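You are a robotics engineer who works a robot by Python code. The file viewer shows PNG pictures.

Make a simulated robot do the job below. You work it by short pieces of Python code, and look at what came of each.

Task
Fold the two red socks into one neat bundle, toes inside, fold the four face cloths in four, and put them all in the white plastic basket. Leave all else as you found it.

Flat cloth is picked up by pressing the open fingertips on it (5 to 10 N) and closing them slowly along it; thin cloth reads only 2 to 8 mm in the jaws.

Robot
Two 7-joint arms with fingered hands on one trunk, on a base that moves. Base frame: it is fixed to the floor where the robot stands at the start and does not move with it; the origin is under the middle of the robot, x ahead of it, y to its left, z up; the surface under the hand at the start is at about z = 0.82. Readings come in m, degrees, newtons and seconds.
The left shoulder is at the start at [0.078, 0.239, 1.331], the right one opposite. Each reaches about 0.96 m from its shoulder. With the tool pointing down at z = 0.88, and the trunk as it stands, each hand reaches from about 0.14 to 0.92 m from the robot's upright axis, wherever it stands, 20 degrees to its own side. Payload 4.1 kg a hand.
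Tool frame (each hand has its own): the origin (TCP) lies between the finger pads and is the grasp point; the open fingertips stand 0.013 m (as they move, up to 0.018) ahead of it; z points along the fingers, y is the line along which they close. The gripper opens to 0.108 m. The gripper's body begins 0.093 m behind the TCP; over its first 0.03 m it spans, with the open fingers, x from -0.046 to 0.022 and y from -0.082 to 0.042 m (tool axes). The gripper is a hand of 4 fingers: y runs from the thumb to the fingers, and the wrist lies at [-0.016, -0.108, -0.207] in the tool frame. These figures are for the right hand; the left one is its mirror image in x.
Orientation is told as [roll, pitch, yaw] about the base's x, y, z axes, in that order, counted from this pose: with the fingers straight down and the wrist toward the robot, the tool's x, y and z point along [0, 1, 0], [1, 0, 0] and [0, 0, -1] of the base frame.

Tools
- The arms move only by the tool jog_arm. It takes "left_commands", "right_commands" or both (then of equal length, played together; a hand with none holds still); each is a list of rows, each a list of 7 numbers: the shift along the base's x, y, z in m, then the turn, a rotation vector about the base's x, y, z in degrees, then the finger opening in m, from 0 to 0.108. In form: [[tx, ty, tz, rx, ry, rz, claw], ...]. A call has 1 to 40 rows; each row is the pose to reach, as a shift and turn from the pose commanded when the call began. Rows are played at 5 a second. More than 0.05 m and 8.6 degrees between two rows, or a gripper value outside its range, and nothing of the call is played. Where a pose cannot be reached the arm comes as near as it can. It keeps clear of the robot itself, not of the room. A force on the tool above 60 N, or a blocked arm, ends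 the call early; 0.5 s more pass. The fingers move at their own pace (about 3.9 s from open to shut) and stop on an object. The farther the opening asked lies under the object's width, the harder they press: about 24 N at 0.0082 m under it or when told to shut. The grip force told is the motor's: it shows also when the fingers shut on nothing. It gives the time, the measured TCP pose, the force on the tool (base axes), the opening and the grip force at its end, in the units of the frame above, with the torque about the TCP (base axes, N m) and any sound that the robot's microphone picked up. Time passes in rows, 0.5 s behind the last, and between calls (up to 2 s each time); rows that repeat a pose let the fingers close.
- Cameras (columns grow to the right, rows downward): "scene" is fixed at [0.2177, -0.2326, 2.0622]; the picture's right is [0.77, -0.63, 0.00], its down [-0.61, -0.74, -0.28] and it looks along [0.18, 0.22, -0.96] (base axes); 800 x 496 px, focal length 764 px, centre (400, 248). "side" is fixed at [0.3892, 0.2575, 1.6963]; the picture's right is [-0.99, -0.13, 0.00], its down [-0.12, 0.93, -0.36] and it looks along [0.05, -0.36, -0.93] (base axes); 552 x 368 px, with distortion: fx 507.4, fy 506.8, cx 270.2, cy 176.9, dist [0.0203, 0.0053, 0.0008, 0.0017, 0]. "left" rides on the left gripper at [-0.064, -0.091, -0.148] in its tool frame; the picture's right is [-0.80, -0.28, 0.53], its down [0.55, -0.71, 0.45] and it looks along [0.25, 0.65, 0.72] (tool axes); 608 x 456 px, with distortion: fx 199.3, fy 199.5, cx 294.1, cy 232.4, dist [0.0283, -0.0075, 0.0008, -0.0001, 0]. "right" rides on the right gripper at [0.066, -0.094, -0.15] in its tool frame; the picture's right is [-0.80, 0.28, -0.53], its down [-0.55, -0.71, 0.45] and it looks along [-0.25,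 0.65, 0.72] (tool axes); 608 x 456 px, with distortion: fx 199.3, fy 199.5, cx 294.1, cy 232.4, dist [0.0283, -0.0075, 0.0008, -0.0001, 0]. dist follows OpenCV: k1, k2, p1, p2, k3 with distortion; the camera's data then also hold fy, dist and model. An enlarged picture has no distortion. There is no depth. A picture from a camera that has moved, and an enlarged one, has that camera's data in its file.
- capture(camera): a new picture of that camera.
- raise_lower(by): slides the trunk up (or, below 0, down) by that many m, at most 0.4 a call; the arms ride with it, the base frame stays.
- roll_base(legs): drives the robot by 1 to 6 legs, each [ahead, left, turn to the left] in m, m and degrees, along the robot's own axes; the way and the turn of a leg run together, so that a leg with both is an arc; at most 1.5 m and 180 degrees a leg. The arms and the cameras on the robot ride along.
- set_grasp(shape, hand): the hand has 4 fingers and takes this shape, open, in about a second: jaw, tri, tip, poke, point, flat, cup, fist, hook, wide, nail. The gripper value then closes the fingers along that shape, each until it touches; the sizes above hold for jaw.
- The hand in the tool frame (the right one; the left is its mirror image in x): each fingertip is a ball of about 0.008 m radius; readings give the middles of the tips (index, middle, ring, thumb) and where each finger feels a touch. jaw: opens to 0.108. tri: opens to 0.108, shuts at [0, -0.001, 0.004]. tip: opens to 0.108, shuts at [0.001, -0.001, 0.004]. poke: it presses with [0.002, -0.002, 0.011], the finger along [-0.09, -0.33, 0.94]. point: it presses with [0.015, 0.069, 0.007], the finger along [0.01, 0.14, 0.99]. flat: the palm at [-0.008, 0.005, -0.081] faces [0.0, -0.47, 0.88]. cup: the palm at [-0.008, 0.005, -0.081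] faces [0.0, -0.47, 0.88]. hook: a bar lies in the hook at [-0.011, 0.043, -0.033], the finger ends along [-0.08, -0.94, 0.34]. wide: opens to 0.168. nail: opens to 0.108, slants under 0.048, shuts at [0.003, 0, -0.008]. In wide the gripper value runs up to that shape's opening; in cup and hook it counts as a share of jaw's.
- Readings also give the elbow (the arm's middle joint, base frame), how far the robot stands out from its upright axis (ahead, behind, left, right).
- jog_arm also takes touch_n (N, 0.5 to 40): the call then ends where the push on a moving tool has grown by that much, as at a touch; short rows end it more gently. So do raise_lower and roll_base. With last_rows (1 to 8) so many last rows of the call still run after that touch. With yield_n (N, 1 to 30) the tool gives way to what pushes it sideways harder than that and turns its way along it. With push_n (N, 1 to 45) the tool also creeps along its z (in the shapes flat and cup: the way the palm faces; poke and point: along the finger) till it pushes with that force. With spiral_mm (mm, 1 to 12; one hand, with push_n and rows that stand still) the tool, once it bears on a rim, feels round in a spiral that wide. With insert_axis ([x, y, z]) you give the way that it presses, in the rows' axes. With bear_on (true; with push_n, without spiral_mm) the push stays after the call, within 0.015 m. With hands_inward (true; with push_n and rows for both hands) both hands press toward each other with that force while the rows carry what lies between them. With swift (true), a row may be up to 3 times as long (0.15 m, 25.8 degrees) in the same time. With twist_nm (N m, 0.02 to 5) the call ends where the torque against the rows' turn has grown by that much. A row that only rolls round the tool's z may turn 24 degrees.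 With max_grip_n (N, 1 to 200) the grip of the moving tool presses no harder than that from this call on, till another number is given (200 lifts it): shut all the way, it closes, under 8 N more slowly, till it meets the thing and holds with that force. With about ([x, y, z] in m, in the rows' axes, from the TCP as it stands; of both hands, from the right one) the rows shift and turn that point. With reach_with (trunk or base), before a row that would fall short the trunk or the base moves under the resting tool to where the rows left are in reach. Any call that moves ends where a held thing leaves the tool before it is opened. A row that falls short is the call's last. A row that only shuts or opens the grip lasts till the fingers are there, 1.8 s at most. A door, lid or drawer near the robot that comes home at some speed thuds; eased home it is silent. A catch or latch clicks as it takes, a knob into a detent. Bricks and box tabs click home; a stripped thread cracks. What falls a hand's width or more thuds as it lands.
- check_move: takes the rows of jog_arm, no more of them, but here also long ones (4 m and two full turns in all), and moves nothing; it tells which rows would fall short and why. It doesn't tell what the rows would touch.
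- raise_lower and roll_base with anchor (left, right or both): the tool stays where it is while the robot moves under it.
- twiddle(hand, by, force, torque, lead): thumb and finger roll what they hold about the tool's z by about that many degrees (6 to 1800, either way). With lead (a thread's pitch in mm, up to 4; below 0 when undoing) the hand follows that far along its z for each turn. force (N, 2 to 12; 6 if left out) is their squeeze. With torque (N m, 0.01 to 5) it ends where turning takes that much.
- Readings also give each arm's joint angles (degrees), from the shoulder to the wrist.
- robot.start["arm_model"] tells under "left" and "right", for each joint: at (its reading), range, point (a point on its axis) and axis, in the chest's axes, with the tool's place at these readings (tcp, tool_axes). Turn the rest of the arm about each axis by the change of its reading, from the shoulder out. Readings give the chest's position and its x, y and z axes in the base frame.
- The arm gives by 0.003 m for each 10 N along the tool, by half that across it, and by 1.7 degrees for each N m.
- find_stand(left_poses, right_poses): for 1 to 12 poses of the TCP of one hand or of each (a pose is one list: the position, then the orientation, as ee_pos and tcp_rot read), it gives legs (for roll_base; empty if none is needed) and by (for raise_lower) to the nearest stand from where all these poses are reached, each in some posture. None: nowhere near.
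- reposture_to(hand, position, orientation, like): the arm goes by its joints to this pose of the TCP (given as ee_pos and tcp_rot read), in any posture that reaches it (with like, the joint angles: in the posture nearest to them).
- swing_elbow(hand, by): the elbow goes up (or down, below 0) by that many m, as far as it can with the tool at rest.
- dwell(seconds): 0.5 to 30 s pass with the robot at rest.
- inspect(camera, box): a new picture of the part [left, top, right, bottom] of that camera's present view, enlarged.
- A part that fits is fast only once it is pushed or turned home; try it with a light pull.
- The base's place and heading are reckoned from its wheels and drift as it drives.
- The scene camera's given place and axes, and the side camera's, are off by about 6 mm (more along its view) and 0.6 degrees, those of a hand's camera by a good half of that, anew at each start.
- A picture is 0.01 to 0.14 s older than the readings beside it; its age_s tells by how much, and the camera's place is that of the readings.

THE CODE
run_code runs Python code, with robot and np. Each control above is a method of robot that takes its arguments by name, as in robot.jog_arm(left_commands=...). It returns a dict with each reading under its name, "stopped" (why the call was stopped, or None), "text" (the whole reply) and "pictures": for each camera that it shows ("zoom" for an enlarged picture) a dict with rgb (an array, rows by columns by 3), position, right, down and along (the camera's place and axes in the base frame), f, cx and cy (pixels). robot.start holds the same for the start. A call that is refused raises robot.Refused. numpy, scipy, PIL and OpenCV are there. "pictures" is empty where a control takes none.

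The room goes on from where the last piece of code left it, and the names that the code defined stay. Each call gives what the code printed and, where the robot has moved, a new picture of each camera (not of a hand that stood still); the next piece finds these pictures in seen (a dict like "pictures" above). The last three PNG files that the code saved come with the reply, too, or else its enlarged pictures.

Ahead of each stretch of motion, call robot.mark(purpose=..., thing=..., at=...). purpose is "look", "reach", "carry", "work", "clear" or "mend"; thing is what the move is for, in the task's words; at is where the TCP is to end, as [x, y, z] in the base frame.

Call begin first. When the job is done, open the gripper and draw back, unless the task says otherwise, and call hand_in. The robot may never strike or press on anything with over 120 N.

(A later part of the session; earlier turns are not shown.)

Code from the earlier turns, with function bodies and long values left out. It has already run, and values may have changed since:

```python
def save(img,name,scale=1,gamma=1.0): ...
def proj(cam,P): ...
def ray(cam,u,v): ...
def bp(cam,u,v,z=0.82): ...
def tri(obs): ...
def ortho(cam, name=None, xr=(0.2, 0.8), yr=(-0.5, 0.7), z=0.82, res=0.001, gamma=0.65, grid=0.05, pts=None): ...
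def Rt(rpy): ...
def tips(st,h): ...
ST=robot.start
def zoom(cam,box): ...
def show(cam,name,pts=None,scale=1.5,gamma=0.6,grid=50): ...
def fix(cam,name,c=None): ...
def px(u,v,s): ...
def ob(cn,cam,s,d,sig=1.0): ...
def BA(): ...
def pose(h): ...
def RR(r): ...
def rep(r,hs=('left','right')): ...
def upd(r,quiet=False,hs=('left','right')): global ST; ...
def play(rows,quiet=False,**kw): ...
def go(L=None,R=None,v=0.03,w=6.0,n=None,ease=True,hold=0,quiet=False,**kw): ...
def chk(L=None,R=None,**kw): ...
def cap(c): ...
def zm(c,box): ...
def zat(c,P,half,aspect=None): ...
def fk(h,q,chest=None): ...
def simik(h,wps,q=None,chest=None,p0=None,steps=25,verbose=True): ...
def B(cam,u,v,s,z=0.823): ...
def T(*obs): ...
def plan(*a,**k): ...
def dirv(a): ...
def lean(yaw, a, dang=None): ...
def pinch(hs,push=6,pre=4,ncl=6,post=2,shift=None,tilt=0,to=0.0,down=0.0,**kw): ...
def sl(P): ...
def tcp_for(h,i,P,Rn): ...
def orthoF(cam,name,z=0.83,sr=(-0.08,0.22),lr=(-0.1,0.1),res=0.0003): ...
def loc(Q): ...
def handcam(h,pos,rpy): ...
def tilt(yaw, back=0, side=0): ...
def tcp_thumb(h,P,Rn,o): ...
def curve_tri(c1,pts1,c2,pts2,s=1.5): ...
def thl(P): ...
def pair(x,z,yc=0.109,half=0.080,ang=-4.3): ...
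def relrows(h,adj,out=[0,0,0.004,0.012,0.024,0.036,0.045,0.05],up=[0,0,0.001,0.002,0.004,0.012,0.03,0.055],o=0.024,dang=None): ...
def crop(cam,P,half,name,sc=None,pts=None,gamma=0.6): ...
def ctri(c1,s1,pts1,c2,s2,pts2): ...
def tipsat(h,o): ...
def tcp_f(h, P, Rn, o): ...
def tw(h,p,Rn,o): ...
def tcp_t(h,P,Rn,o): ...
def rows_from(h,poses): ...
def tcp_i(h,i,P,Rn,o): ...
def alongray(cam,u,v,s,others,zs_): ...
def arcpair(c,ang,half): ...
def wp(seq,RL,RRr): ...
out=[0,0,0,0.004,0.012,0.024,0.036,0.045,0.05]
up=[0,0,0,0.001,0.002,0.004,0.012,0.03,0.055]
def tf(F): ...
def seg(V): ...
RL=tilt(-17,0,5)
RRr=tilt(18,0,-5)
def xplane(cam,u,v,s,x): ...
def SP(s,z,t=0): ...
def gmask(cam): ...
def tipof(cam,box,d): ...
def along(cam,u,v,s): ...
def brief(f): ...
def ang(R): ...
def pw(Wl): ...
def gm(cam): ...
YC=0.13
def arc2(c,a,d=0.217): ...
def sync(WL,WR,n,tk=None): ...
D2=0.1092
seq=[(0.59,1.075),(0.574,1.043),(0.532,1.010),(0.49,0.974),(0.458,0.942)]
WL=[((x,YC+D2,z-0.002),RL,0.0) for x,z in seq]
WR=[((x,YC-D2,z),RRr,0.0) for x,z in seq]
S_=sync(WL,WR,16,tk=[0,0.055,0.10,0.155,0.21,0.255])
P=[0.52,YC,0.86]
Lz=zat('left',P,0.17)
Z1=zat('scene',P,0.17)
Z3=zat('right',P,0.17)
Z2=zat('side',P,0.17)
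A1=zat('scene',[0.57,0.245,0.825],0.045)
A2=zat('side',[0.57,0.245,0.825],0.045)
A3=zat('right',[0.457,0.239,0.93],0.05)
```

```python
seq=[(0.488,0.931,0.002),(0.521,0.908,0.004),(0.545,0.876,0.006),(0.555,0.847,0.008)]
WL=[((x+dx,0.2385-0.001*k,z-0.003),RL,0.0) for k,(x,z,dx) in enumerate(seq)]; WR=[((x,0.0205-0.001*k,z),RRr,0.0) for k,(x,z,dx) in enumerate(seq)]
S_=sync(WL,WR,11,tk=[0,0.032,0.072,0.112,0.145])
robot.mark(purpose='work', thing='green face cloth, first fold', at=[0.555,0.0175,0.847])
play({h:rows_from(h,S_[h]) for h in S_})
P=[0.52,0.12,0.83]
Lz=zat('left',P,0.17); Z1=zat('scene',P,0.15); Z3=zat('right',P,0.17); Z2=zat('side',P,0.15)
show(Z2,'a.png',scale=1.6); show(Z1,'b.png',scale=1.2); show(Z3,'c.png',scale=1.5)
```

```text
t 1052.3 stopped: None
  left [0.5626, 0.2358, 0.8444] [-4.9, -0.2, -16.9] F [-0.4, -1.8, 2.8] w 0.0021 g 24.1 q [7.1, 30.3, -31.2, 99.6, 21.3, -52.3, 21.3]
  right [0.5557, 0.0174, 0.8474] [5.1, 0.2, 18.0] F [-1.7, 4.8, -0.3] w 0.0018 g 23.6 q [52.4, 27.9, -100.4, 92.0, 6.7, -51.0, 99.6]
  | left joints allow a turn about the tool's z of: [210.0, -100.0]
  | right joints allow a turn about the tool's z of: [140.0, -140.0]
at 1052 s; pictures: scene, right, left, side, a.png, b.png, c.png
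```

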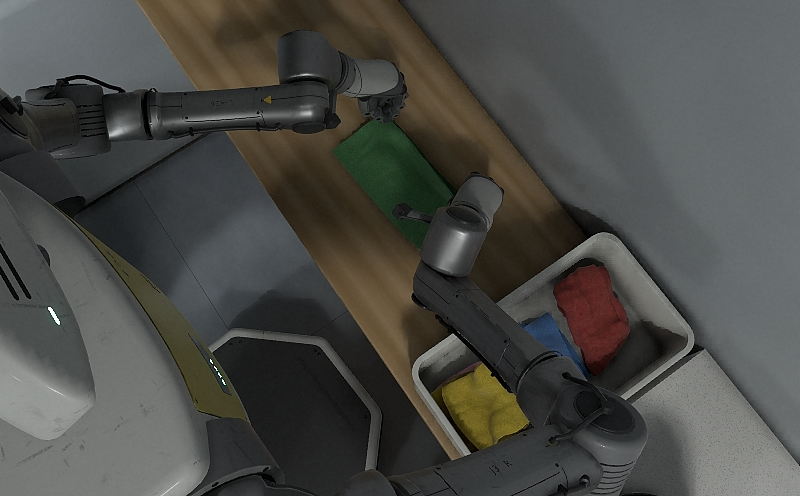

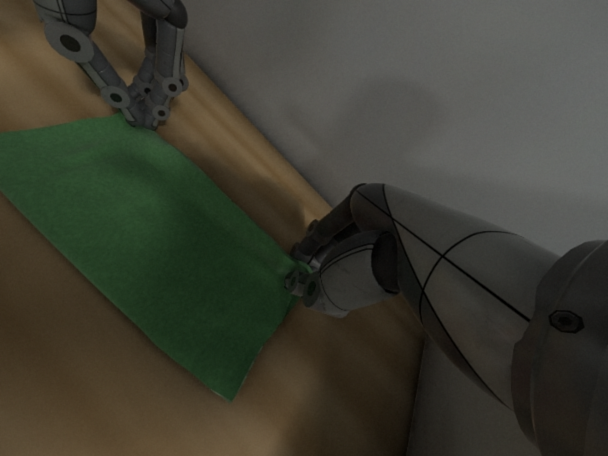

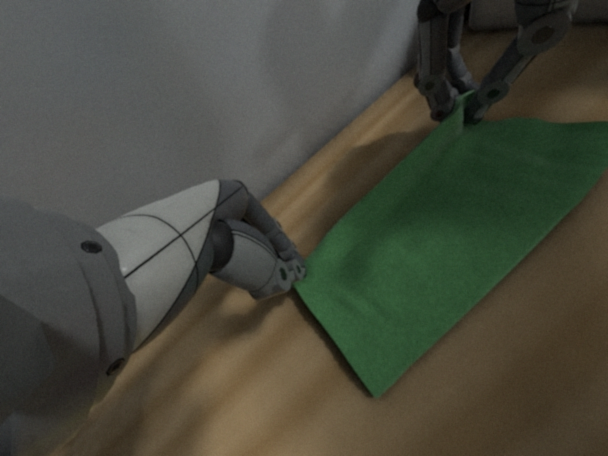

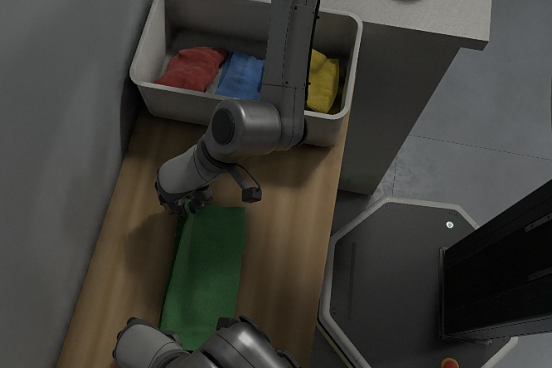

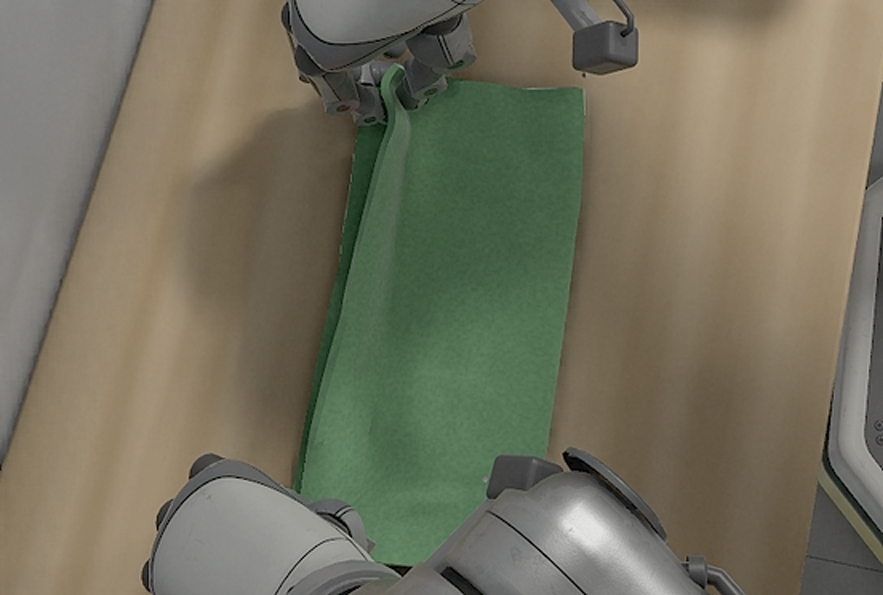

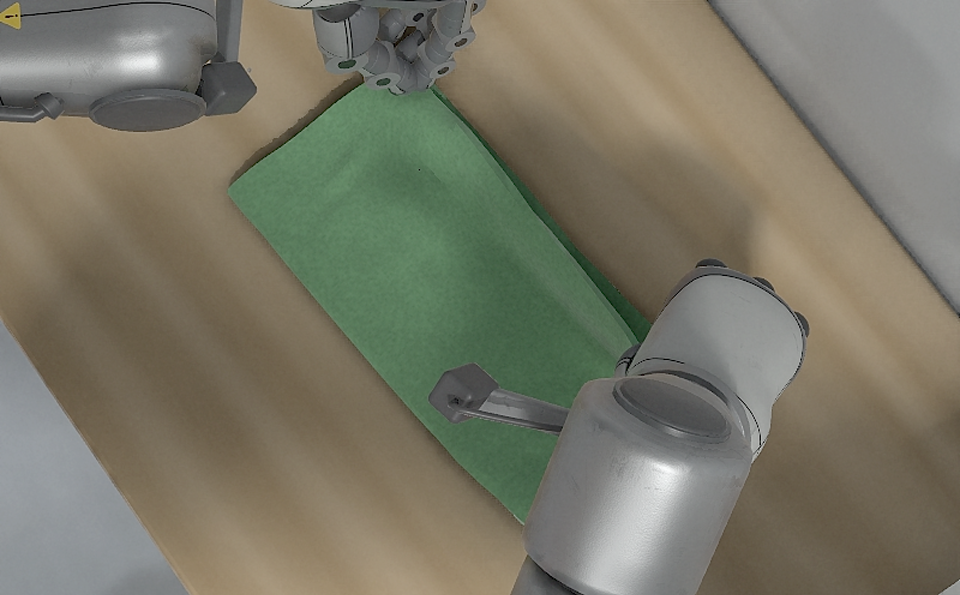

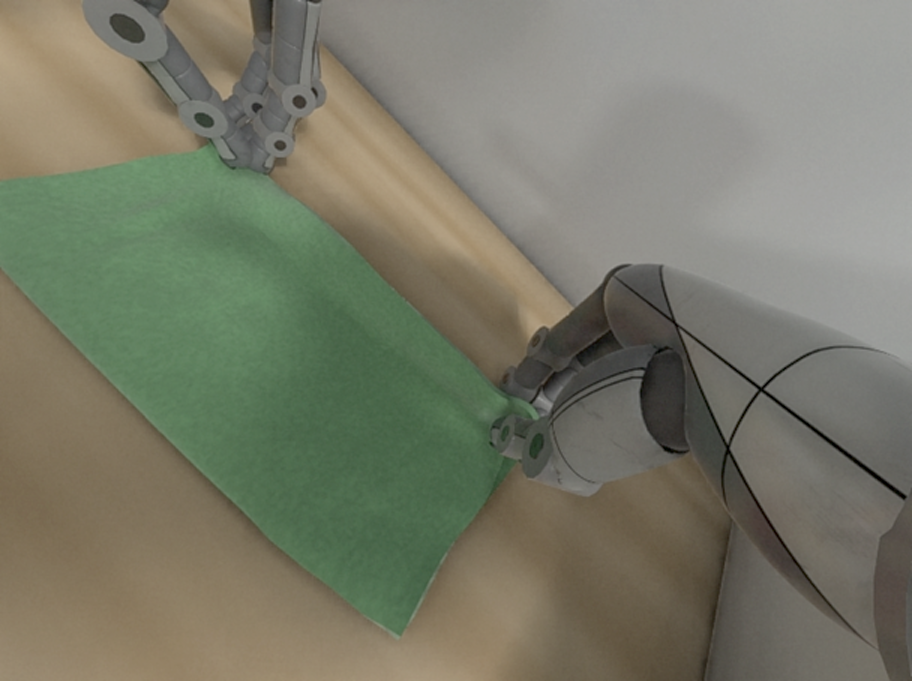

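```python
print('fold R',T((Z2,585,88,1.6),(Z3,401,637,1.5)),B(Z2,585,88,1.6,0.827),'fold L',B(Z1,229,189,1.2,0.827),B(Z2,548,455,1.6,0.827),'mid',B(Z2,571,270,1.6,0.827))
print('lower far',B(Z2,356,130,1.6,0.823),B(Z2,294,487,1.6,0.823))
print(relrows('right',[0,0,0],out,up,0.024,dang=0)[2:].round(4))
```

```text
fold R (array([ 0.4681, -0.0113,  0.793 ]), np.float64(2.7)) [ 0.4639 -0.0019  0.827 ] fold L [0.4579 0.2481 0.827 ] [0.4547 0.1888 0.827 ] mid [0.4569 0.096  0.827 ]
lower far [0.582  0.0357 0.823 ] [0.5775 0.2197 0.823 ]
[[ 0.     0.     0.     0.     0.     0.     0.024]
 [ 0.     0.     0.     0.     0.     0.     0.024]
 [ 0.     0.     0.     0.     0.     0.     0.024]
 [ 0.004 -0.     0.001  0.     0.     0.     0.024]
 [ 0.012 -0.     0.002  0.     0.     0.     0.024]
 [ 0.024 -0.     0.004  0.     0.     0.     0.024]
 [ 0.036 -0.     0.012  0.     0.     0.     0.024]
 [ 0.045 -0.     0.03   0.     0.     0.     0.024]
 [ 0.05  -0.     0.055  0.     0.     0.     0.024]]
at 1052 s; pictures: none, as the robot has not moved
```

```python
robot.mark(purpose='clear', thing='green face cloth', at=[0.603,0.017,0.90])
rl_=relrows('left',[0,0,0],out,up,0.024,dang=0)[2:]; rr_=relrows('right',[-0.003,0,0],out,up,0.024,dang=0)[2:]
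play({'left':rl_,'right':rr_})
WL=[([0.575,0.185,0.935],tilt(-48,0,2),0.05),([0.525,0.105,0.905],tilt(-84,-1,0),0.066),([0.517,0.083,0.868],tilt(-90,-1,0),0.066)]
WR=[([0.585,-0.02,0.985],tilt(35,-10,-3),0.03),([0.55,-0.05,1.05],tilt(62,-28,0),0.036),([0.525,-0.05,1.08],tilt(82,-45,0),0.04)]
chk(L=WL,R=WR)
simik('left',[(w[0],w[1]) for w in WL]+[([0.517,0.083,0.836],tilt(-90,-1,0)),([0.52,0.13,1.0],tilt(-90,-25,0)),([0.52,0.16,1.08],tilt(-90,-52,0))])
simik('right',[(w[0],w[1]) for w in WR]+[([0.52,0.06,1.10],tilt(90,-62,0)),([0.52,0.125,1.075],tilt(90,-65,0))])
P=[0.52,0.12,0.83]
Z1=zat('scene',P,0.15); Z3=zat('right',P,0.17); Z2=zat('side',P,0.15)
show(Z2,'a.png',scale=1.6); show(Z1,'b.png',scale=1.2); show(Z3,'c.png',scale=1.5)
```

```text
t 1055.2 stopped: None
  left [0.6128, 0.2368, 0.8984] [-4.8, -0.2, -16.9] F [1.1, 0.9, 0.7] w 0.0241 g 0.2 q [14.6, 31.8, -30.0, 99.8, 26.4, -58.3, 21.8]
  right [0.6027, 0.0169, 0.9021] [5.2, 0.2, 18.0] F [-0.8, 1.3, 0.2] w 0.0259 g 0.2 q [59.8, 30.1, -99.3, 93.9, 15.6, -50.0, 96.5]
  | left joints allow a turn about the tool's z of: [200.0, -190.0]
  | right joints allow a turn about the tool's z of: [140.0, -130.0]
18 rows
every row is in reach
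left fingertips at the last pose, as now bent (base frame): [[0.508, 0.063, 0.865], [0.527, 0.063, 0.865], [0.544, 0.063, 0.868], [0.518, 0.103, 0.865]]
right fingertips at the last pose, as now bent (base frame): [[0.519, -0.032, 1.091], [0.537, -0.035, 1.091], [0.554, -0.039, 1.094], [0.524, -0.062, 1.063]]
left [0.575 0.185 0.935] err 0.000 q [ 21.  40. -39. 108.  47. -59.  -1.] elbow [0.23  0.463 1.135] wrist [0.52  0.281 1.141]
left [0.525 0.105 0.905] err 0.000 q [ 29.  39. -50. 105.  67. -58. -34.] elbow [0.274 0.444 1.147] wrist [0.529 0.218 1.11 ]
left [0.517 0.083 0.868] err 0.000 q [ 30.  35. -54.  99.  69. -57. -42.] elbow [0.282 0.421 1.136] wrist [0.533 0.195 1.073]
left [0.517 0.083 0.836] err 0.000 q [ 29.  33. -55.  94.  69. -55. -46.] elbow [0.279 0.409 1.127] wrist [0.533 0.195 1.041]
left [0.52 0.13 1.  ] err 0.000 q [ 24.  47. -34. 107. 103. -57. -60.] elbow [0.244 0.494 1.172] wrist [0.536 0.316 1.142]
left [0.52 0.16 1.08] err 0.000 q [ 17.  43. -15.  97. 132. -69. -78.] elbow [0.209 0.489 1.146] wrist [0.536 0.39  1.122]
right [ 0.585 -0.02   0.985] err 0.000 q [ 62.  44. -99. 108.   3. -40.  90.] elbow [ 0.4   -0.426  1.296] wrist [ 0.484 -0.124  1.169]
right [ 0.55 -0.05  1.05] err 0.000 q [ 46.  57. -82. 109. -22.  -5.  83.] elbow [ 0.317 -0.51   1.274] wrist [ 0.474 -0.228  1.182]
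right [ 0.525 -0.05   1.08 ] err 0.000 q [ 33.  52. -63.  98. -19.  31.  67.] elbow [ 0.274 -0.504  1.212] wrist [ 0.51  -0.273  1.15 ]
right [0.52 0.06 1.1 ] err 0.000 q [ 33.  34. -61.  87. -14.  42.  59.] elbow [ 0.299 -0.408  1.143] wrist [ 0.536 -0.174  1.102]
right [0.52  0.125 1.075] err 0.000 q [ 33.  24. -62.  79. -13.  43.  54.] elbow [ 0.303 -0.346  1.115] wrist [ 0.536 -0.108  1.064]
at 1055 s; pictures: scene, right, left, side, a.png, b.png, c.png
```

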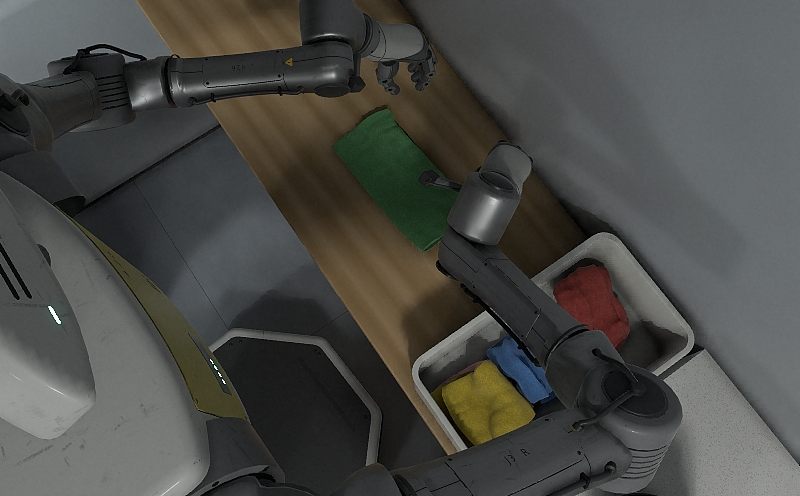

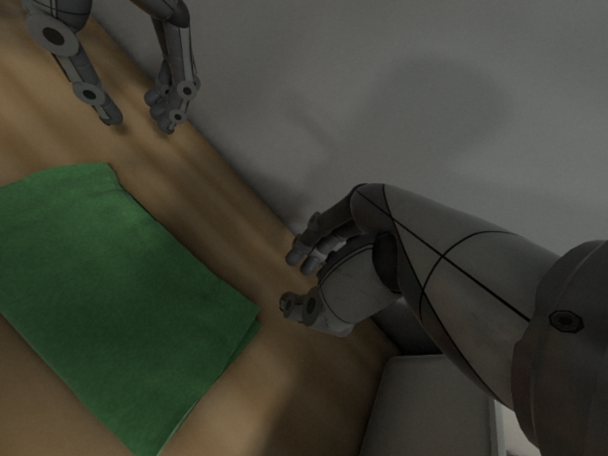

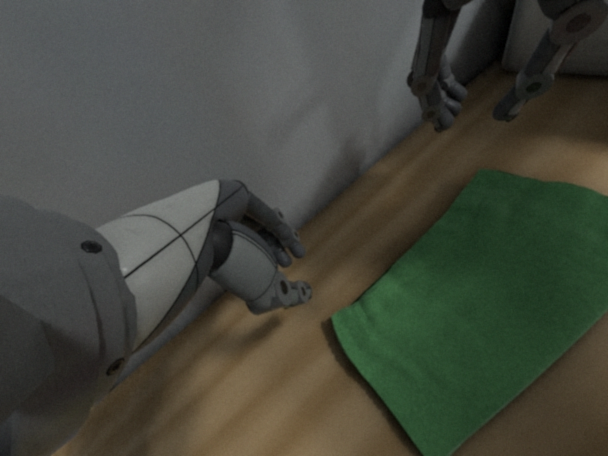

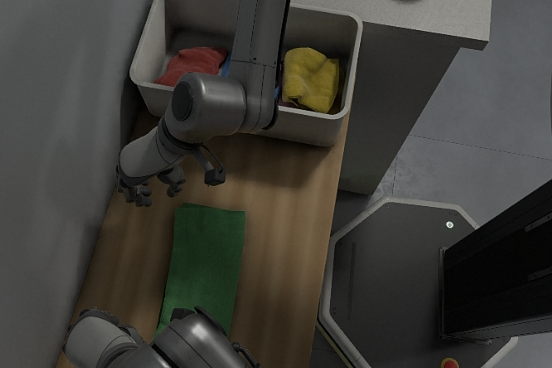

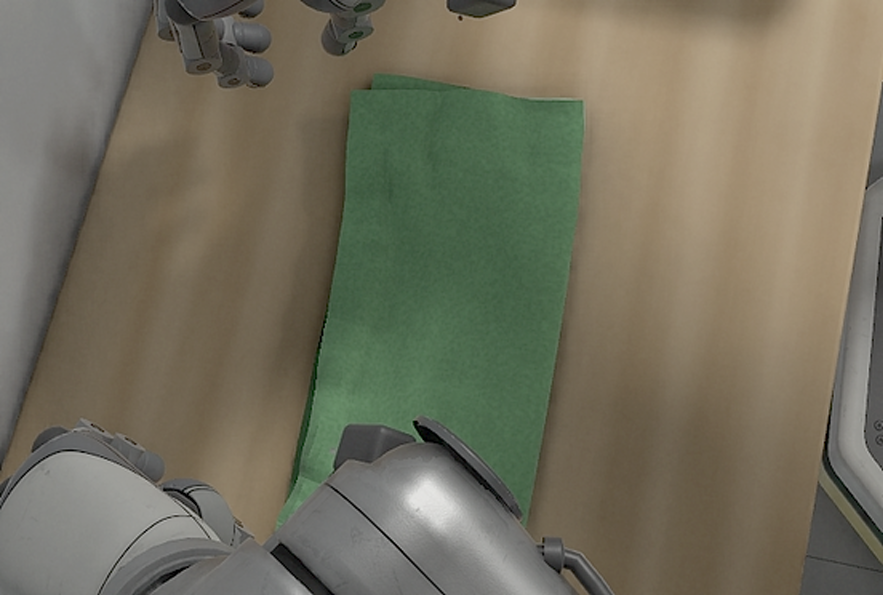

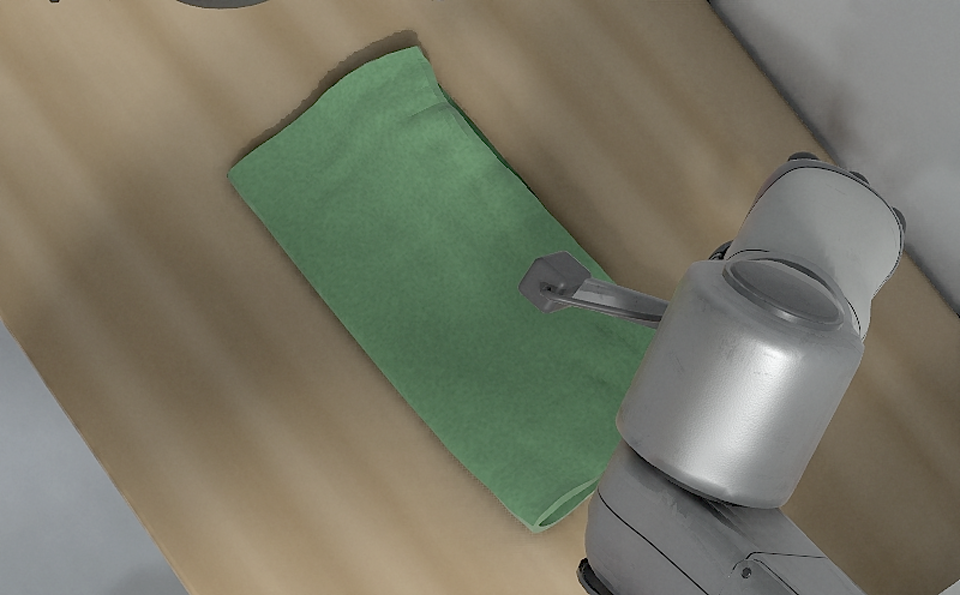

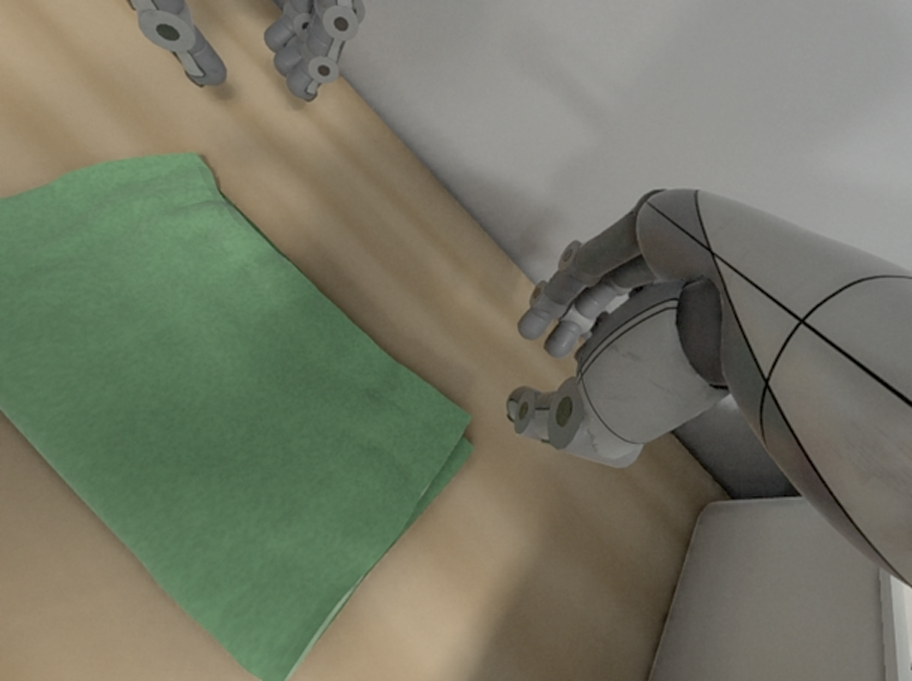

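```python
print('topR',B(Z2,352,91,1.6,0.826),'lowR',B(Z2,373,74,1.6,0.823),'foldR',B(Z2,583,100,1.6,0.828),'endmid',B(Z2,470,90,1.6,0.826),'L',B(Z1,418,47,1.2,0.832),'foldL',B(Z1,228,176,1.2,0.828))
print('edges at y~0.09',B(Z2,343,235,1.6,0.826),B(Z2,573,255,1.6,0.828))
WR=[([0.585,0.0,0.99],tilt(35,-10,-3),0.03),([0.555,-0.005,1.07],tilt(62,-28,0),0.036),([0.53,0.0,1.11],tilt(84,-47,0),0.04)]
simik('right',[(w[0],w[1]) for w in WR])
```

```text
topR [0.5876 0.0154 0.826 ] lowR [0.5789 0.0037 0.823 ] foldR [0.4639 0.0052 0.828 ] endmid [0.525  0.0068 0.826 ] L [0.5819 0.2478 0.832 ] foldL [0.4617 0.2538 0.828 ]
edges at y~0.09 [0.5772 0.0929 0.826 ] [0.457  0.0884 0.828 ]
right [0.585 0.    0.99 ] err 0.000 q [ 63.  42. -99. 108.   4. -42.  90.] elbow [ 0.409 -0.41   1.296] wrist [ 0.484 -0.104  1.174]
right [ 0.555 -0.005  1.07 ] err 0.000 q [ 53.  53. -87. 110. -18. -12.  83.] elbow [ 0.353 -0.483  1.287] wrist [ 0.479 -0.183  1.202]
right [0.53 0.   1.11] err 0.000 q [ 38.  48. -66.  99. -17.  28.  69.] elbow [ 0.307 -0.48   1.214] wrist [ 0.523 -0.226  1.172]
at 1055 s; pictures: none, as the robot has not moved
```

```python
RLp=tilt(-90,-1,0)
WL=[([0.575,0.185,0.935],tilt(-48,0,2),0.05),([0.526,0.108,0.905],tilt(-84,-1,0),0.066),([0.517,0.0885,0.862],RLp,0.066),([0.517,0.0885,0.8375],RLp,0.066)]
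WR=[([0.588,0.0,0.99],tilt(33,-8,-3),0.03),([0.56,-0.012,1.065],tilt(56,-18,0),0.036),([0.545,-0.012,1.09],tilt(68,-24,0),0.04),([0.543,-0.012,1.093],tilt(70,-25,0),0.04)]
robot.mark(purpose='reach', thing='green face cloth', at=[0.517,0.0885,0.8375])
S_=sync(WL,WR,18,tk=[0,0.095,0.2,0.26,0.30])
for h in S_: S_[h]=[(p_,R_,(0.066 if h=='left' else 0.04)) for p_,R_,o_ in S_[h]]
play({h:rows_from(h,S_[h]) for h in S_})
print(tips(ST,'left'))
Lz=zat('left',[0.52,0.08,0.83],0.12); Z3=zat('right',[0.52,0.1,0.84],0.12)
show(Lz,'a.png',scale=1.5); show(Z3,'c.png',scale=1.5)
```

```text
t 1059.8 stopped: None
  left [0.5169, 0.0881, 0.839] [-0.2, -0.8, -90.2] F [1.2, -0.4, 3.3] w 0.0651 g 0.1 q [28.8, 34.1, -54.5, 95.1, 69.0, -55.1, -45.3]
  right [0.5431, -0.0116, 1.0927] [-0.1, -25.1, 70.1] F [-1.8, 0.2, 0.2] w 0.0388 g 0.1 q [61.8, 56.5, -92.7, 113.9, -6.9, -5.9, 74.9]
  | left joints allow a turn about the tool's z of: [80.0, -110.0]
  | right joints allow a turn about the tool's z of: [140.0, -290.0]
[[0.5094 0.0477 0.8343]
 [0.5265 0.0481 0.8365]
 [0.5456 0.0471 0.8382]
 [0.5205 0.1291 0.8355]]
at 1060 s; pictures: scene, right, left, side, a.png, c.png
```

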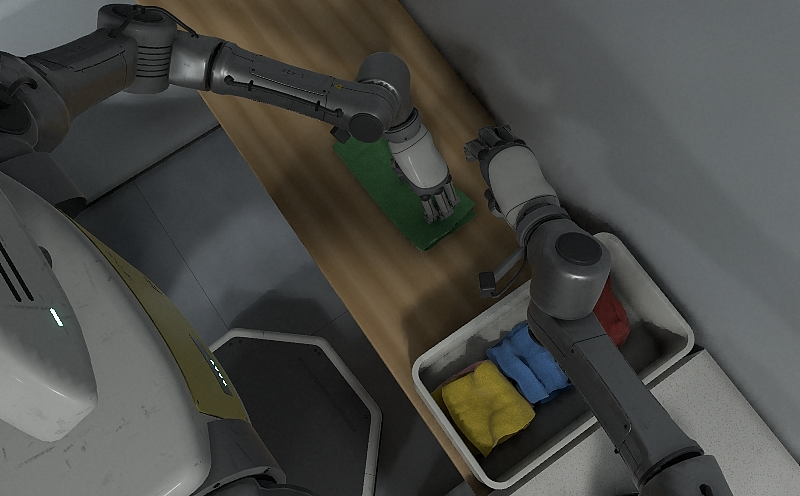

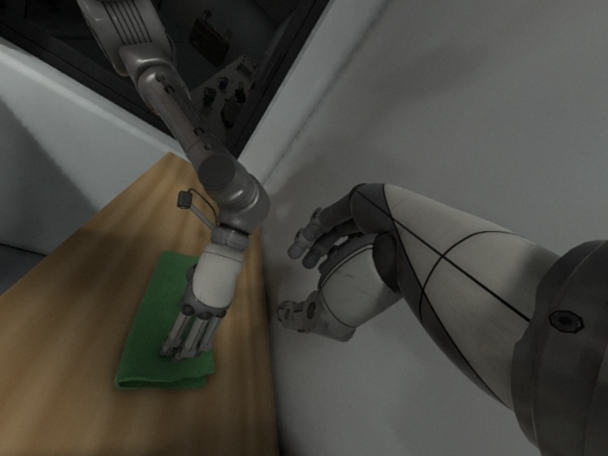

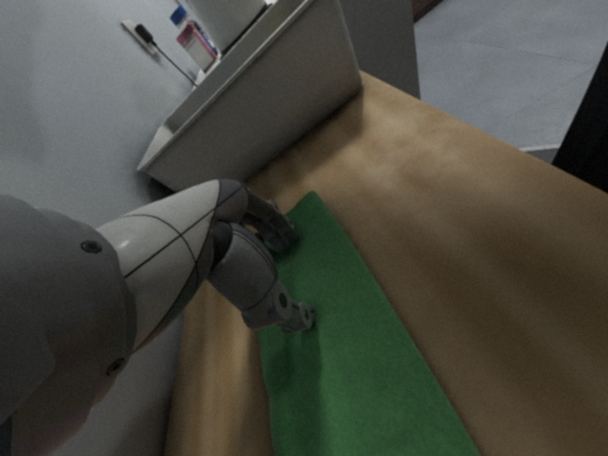

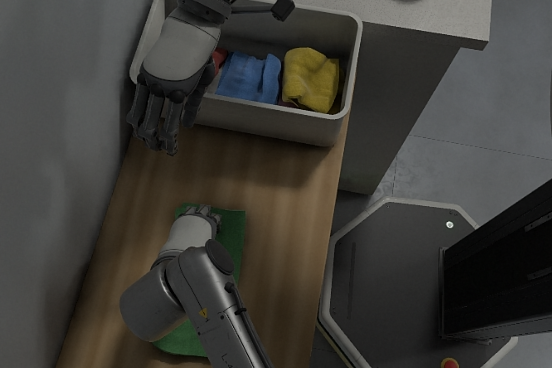

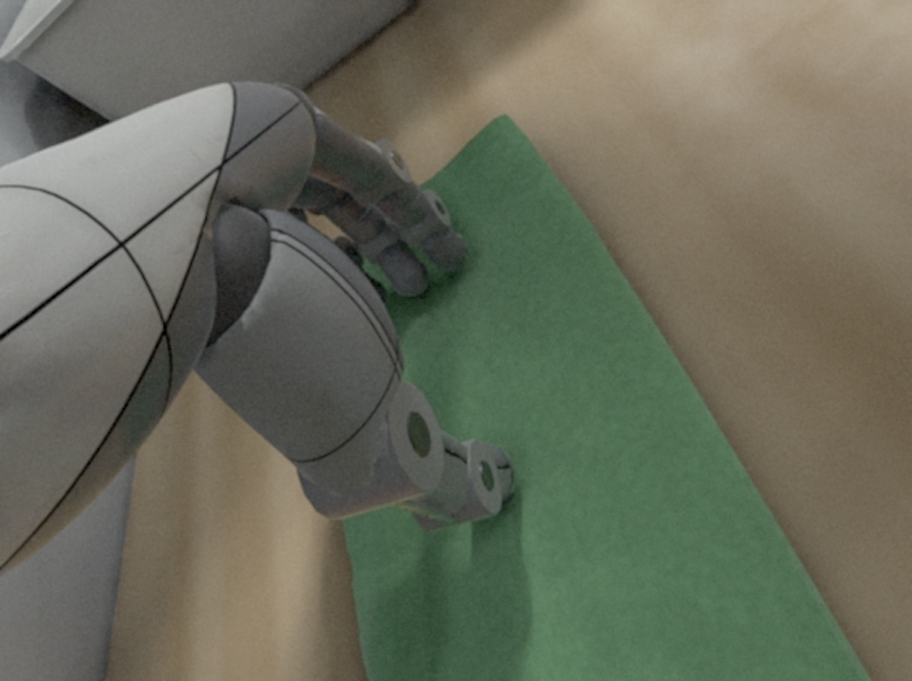

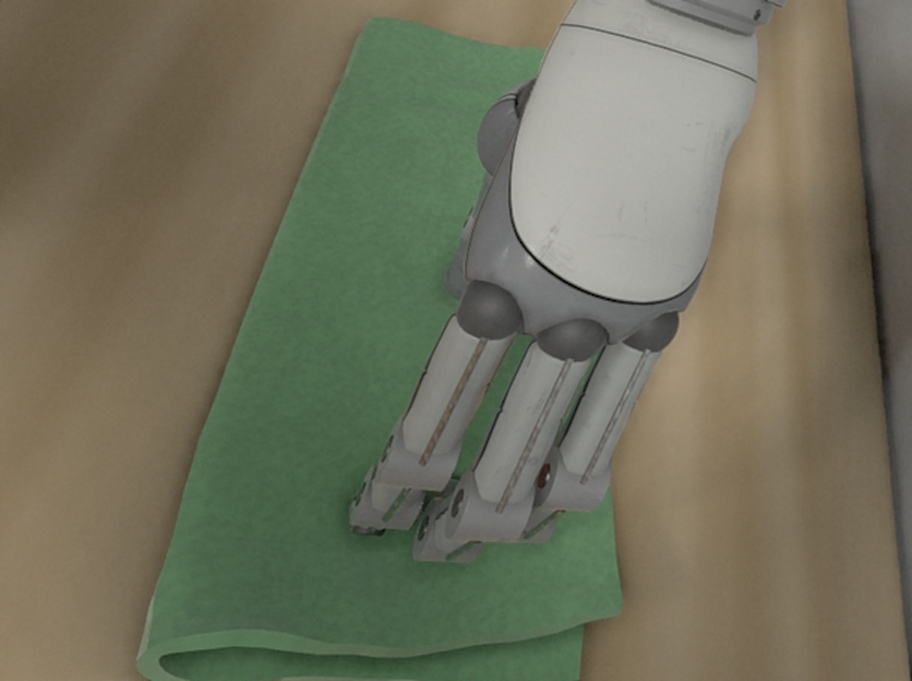

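```python
robot.mark(purpose='work', thing='green face cloth, pinch near its end', at=[0.517,0.0885,0.835])
pinch(['left'],push=8,pre=2,ncl=13,post=2,tilt=-2,max_grip_n=14)
print(ST['left_fingertips'])
Lz=zat('left',[0.52,0.085,0.84],0.10); Z3=zat('right',[0.52,0.07,0.84],0.11)
show(Lz,'a.png',scale=1.5); show(Z3,'c.png',scale=1.5)
```

```text
t 1063.7 stopped: None
  left [0.5171, 0.0877, 0.8366] [-0.2, -2.6, -90.0] F [1.0, -0.2, 8.8] w 0.0171 g 13.9 q [28.3, 34.1, -53.7, 94.2, 71.3, -54.0, -47.7]
  | left_mean force: [1.01, -0.22, 8.79]
  | right_mean force: [-2.25, 0.62, 0.31]
  | left joints allow a turn about the tool's z of: [90.0, -110.0]
[[-0.0073, 0.0127, 0.0029], [0.0106, 0.0144, 0.0034], [0.027, 0.0107, 0.0006], [-0.0002, -0.0114, 0.0007]]
at 1064 s; pictures: scene, left, side, a.png, c.png
```

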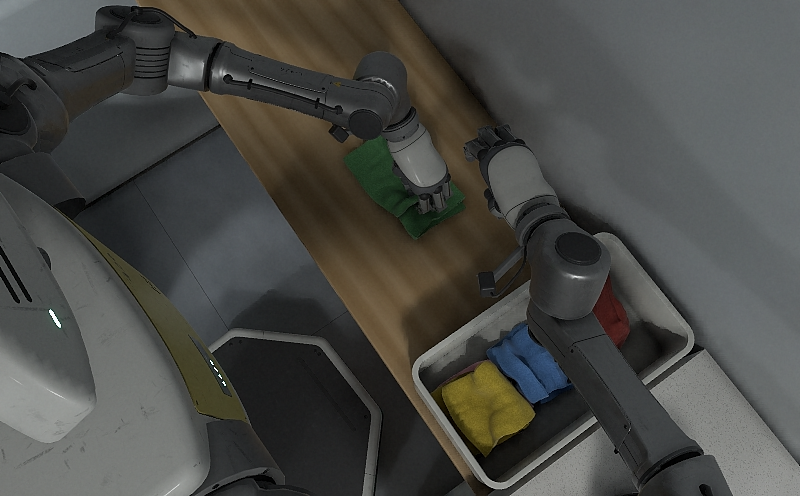

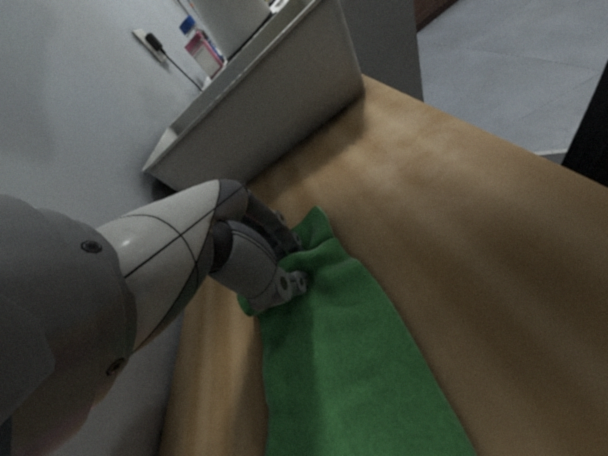

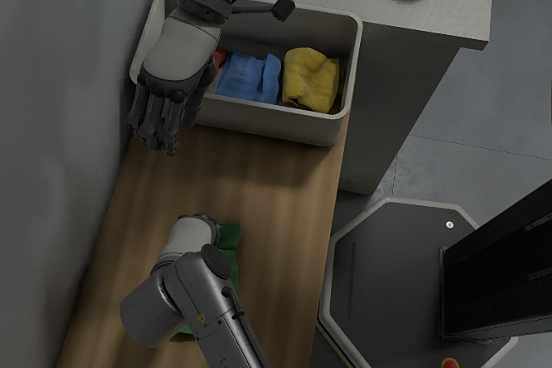

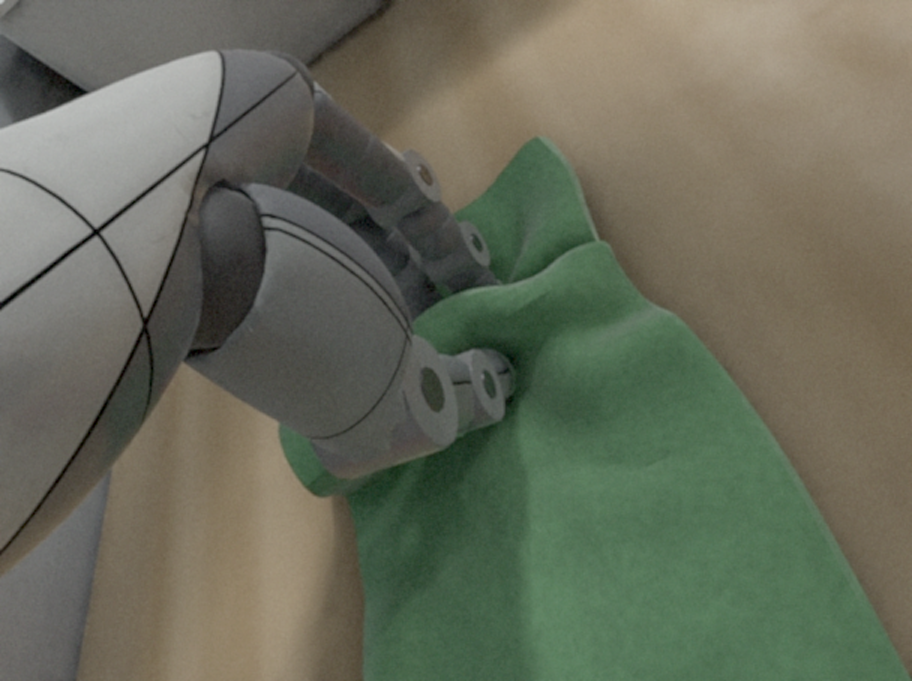

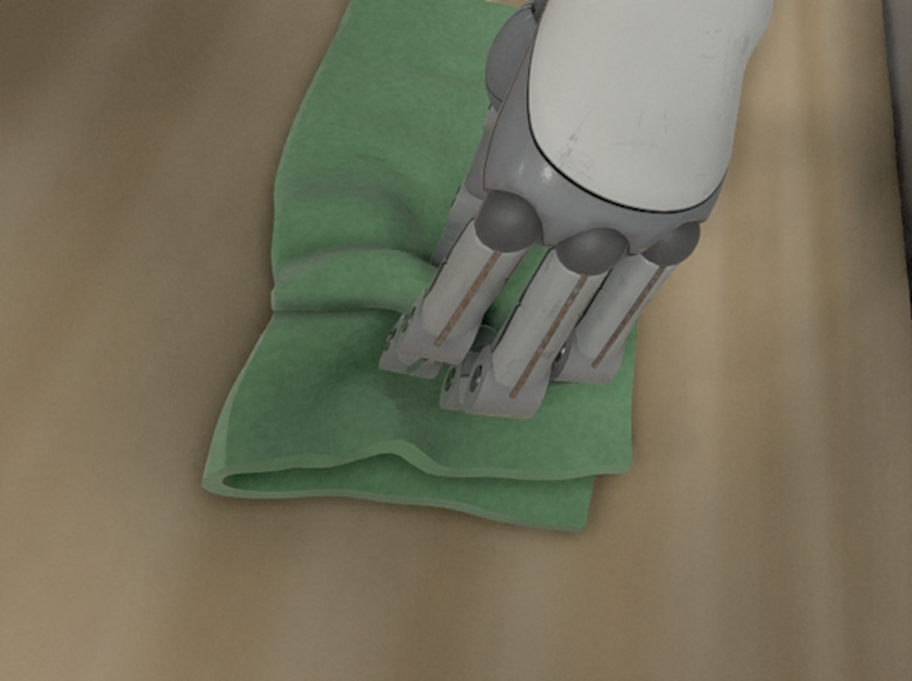

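```python
WL=[([0.517,0.098,0.885],tilt(-90,-6,0),0.0),([0.518,0.135,0.985],tilt(-90,-24,0),0.0),([0.52,0.17,1.07],tilt(-90,-50,0),0.0)]
WR=[([0.54,-0.006,1.096],tilt(73,-28,0),0.04),([0.532,0.012,1.10],tilt(80,-38,0),0.04),([0.523,0.04,1.10],tilt(88,-50,0),0.04)]
chk(L=WL,R=WR); simik('right',[(w[0],w[1]) for w in WR])
robot.mark(purpose='carry', thing='green face cloth', at=[0.52,0.17,1.07])
S_=sync(WL,WR,16,tk=[0,0.06,0.17,0.27])
play({h:rows_from(h,S_[h]) for h in S_})
P=[0.52,0.14,1.04]
Lz=zat('left',P,0.10); Z3=zat('right',P,0.11); Z1=zat('scene',P,0.11); Z2=zat('side',P,0.11)
show(Lz,'a.png',scale=1.5); show(Z1,'b.png',scale=1.2); show(Z3,'c.png',scale=1.5)
```

```text
12 rows
every row is in reach
left fingertips at the last pose, as now bent (base frame): [[0.512, 0.16, 1.076], [0.53, 0.159, 1.077], [0.547, 0.164, 1.076], [0.519, 0.177, 1.058]]
right fingertips at the last pose, as now bent (base frame): [[0.515, 0.061, 1.119], [0.534, 0.061, 1.119], [0.552, 0.057, 1.121], [0.525, 0.024, 1.077]]
right [ 0.54  -0.006  1.096] err 0.000 q [ 59.  56. -89. 111.  -8.  -1.  73.] elbow [ 0.363 -0.489  1.322] wrist [ 0.499 -0.195  1.228]
right [0.532 0.012 1.1  ] err 0.000 q [ 49.  52. -79. 106.  -8.  12.  66.] elbow [ 0.342 -0.483  1.265] wrist [ 0.511 -0.2    1.196]
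right [0.523 0.04  1.1  ] err 0.000 q [ 43.  44. -73.  97.  -6.  29.  57.] elbow [ 0.332 -0.454  1.212] wrist [ 0.531 -0.189  1.15 ]
t 1067.4 stopped: None
  left [0.5204, 0.1709, 1.0673] [0.3, -50.3, -90.2] F [-0.2, -0.5, 0.6] w 0.0129 g 14.4 q [16.9, 44.8, -16.3, 96.9, 131.7, -69.0, -79.8]
  right [0.5237, 0.041, 1.0994] [0.3, -50.1, 87.7] F [-2.3, 1.0, 0.6] w 0.0388 g 0.1 q [42.4, 44.5, -72.8, 97.8, -5.8, 28.1, 57.1]
  | left joints allow a turn about the tool's z of: [130.0, -60.0]
  | right joints allow a turn about the tool's z of: [180.0, -260.0]
at 1069 s; pictures: scene, right, left, side, a.png, b.png, c.png
```

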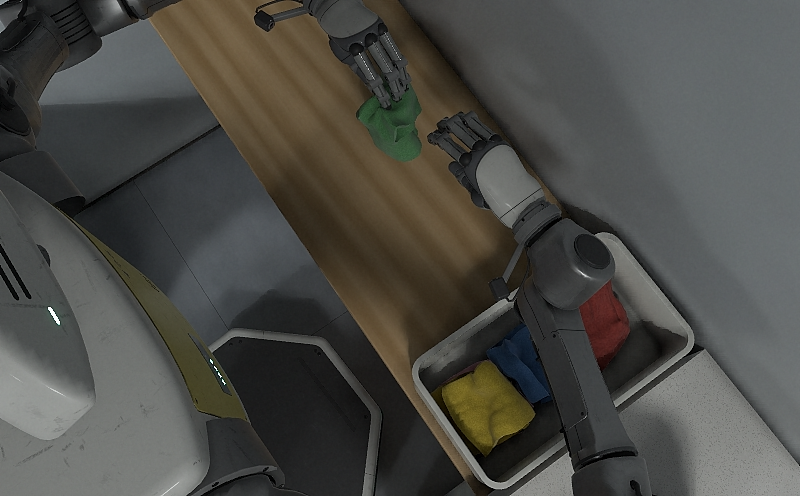

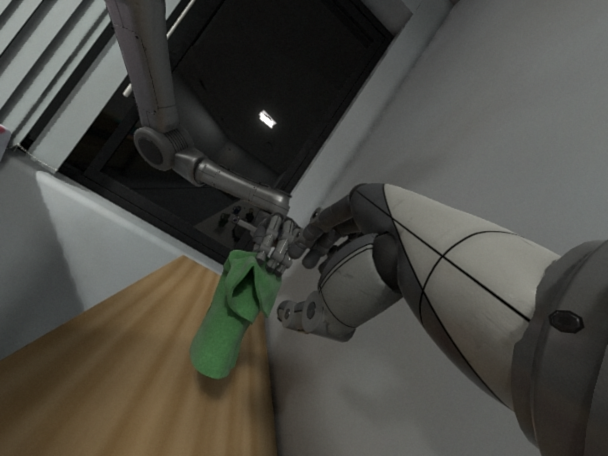

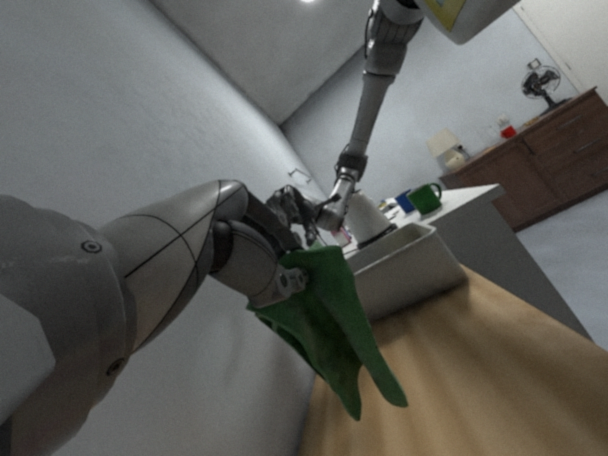

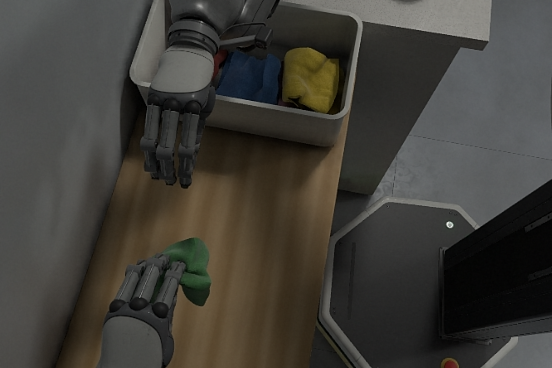

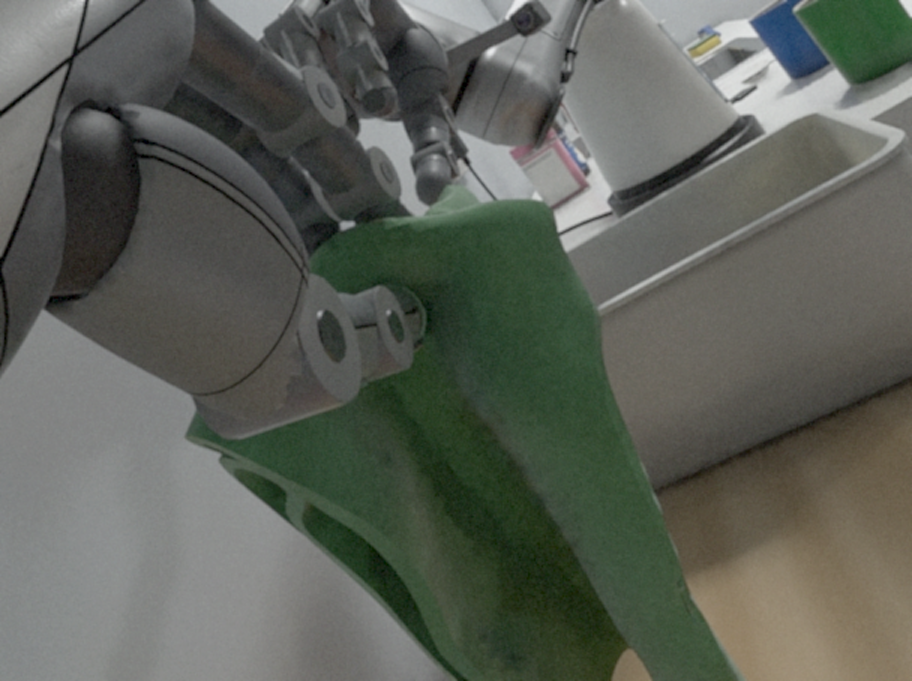

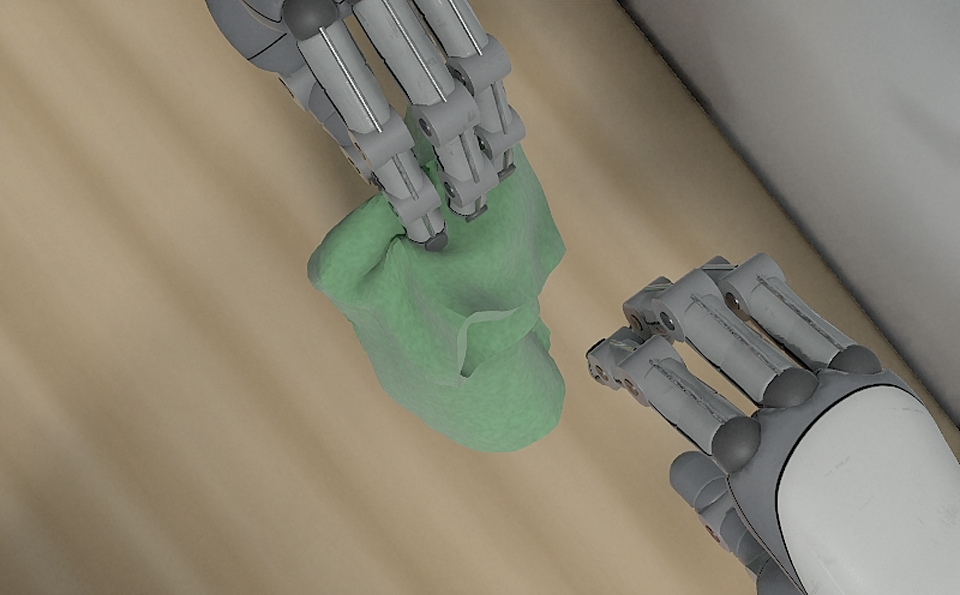

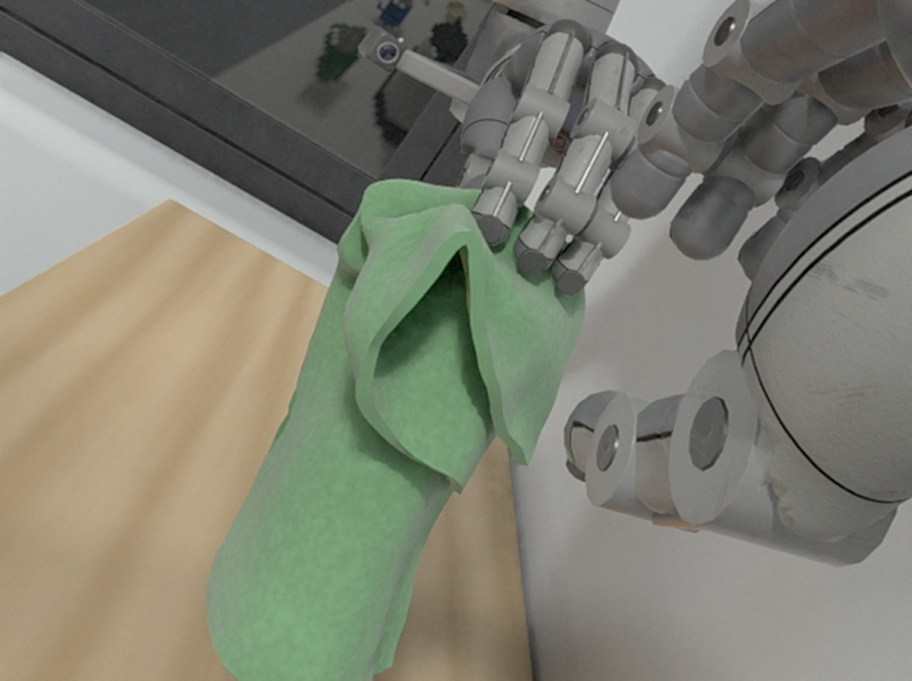

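```python
P=[0.52,0.135,1.045]
Z3=zat('right',P,0.07); Z1=zat('scene',P,0.06); Z2=zat('side',P,0.07)
show(Z2,'a.png',scale=1.6); show(Z1,'b.png',scale=1.2); show(Z3,'c.png',scale=1.5)
print(ST['left_fingertips'],ST['left_width'])
```

```text
[[-0.0087, 0.015, 0.0048], [0.0099, 0.0155, 0.0035], [0.0276, 0.0105, 0.0011], [-0.0008, -0.0081, 0.0008]] 0.0129
at 1069 s; pictures: a.png, b.png, c.png
```

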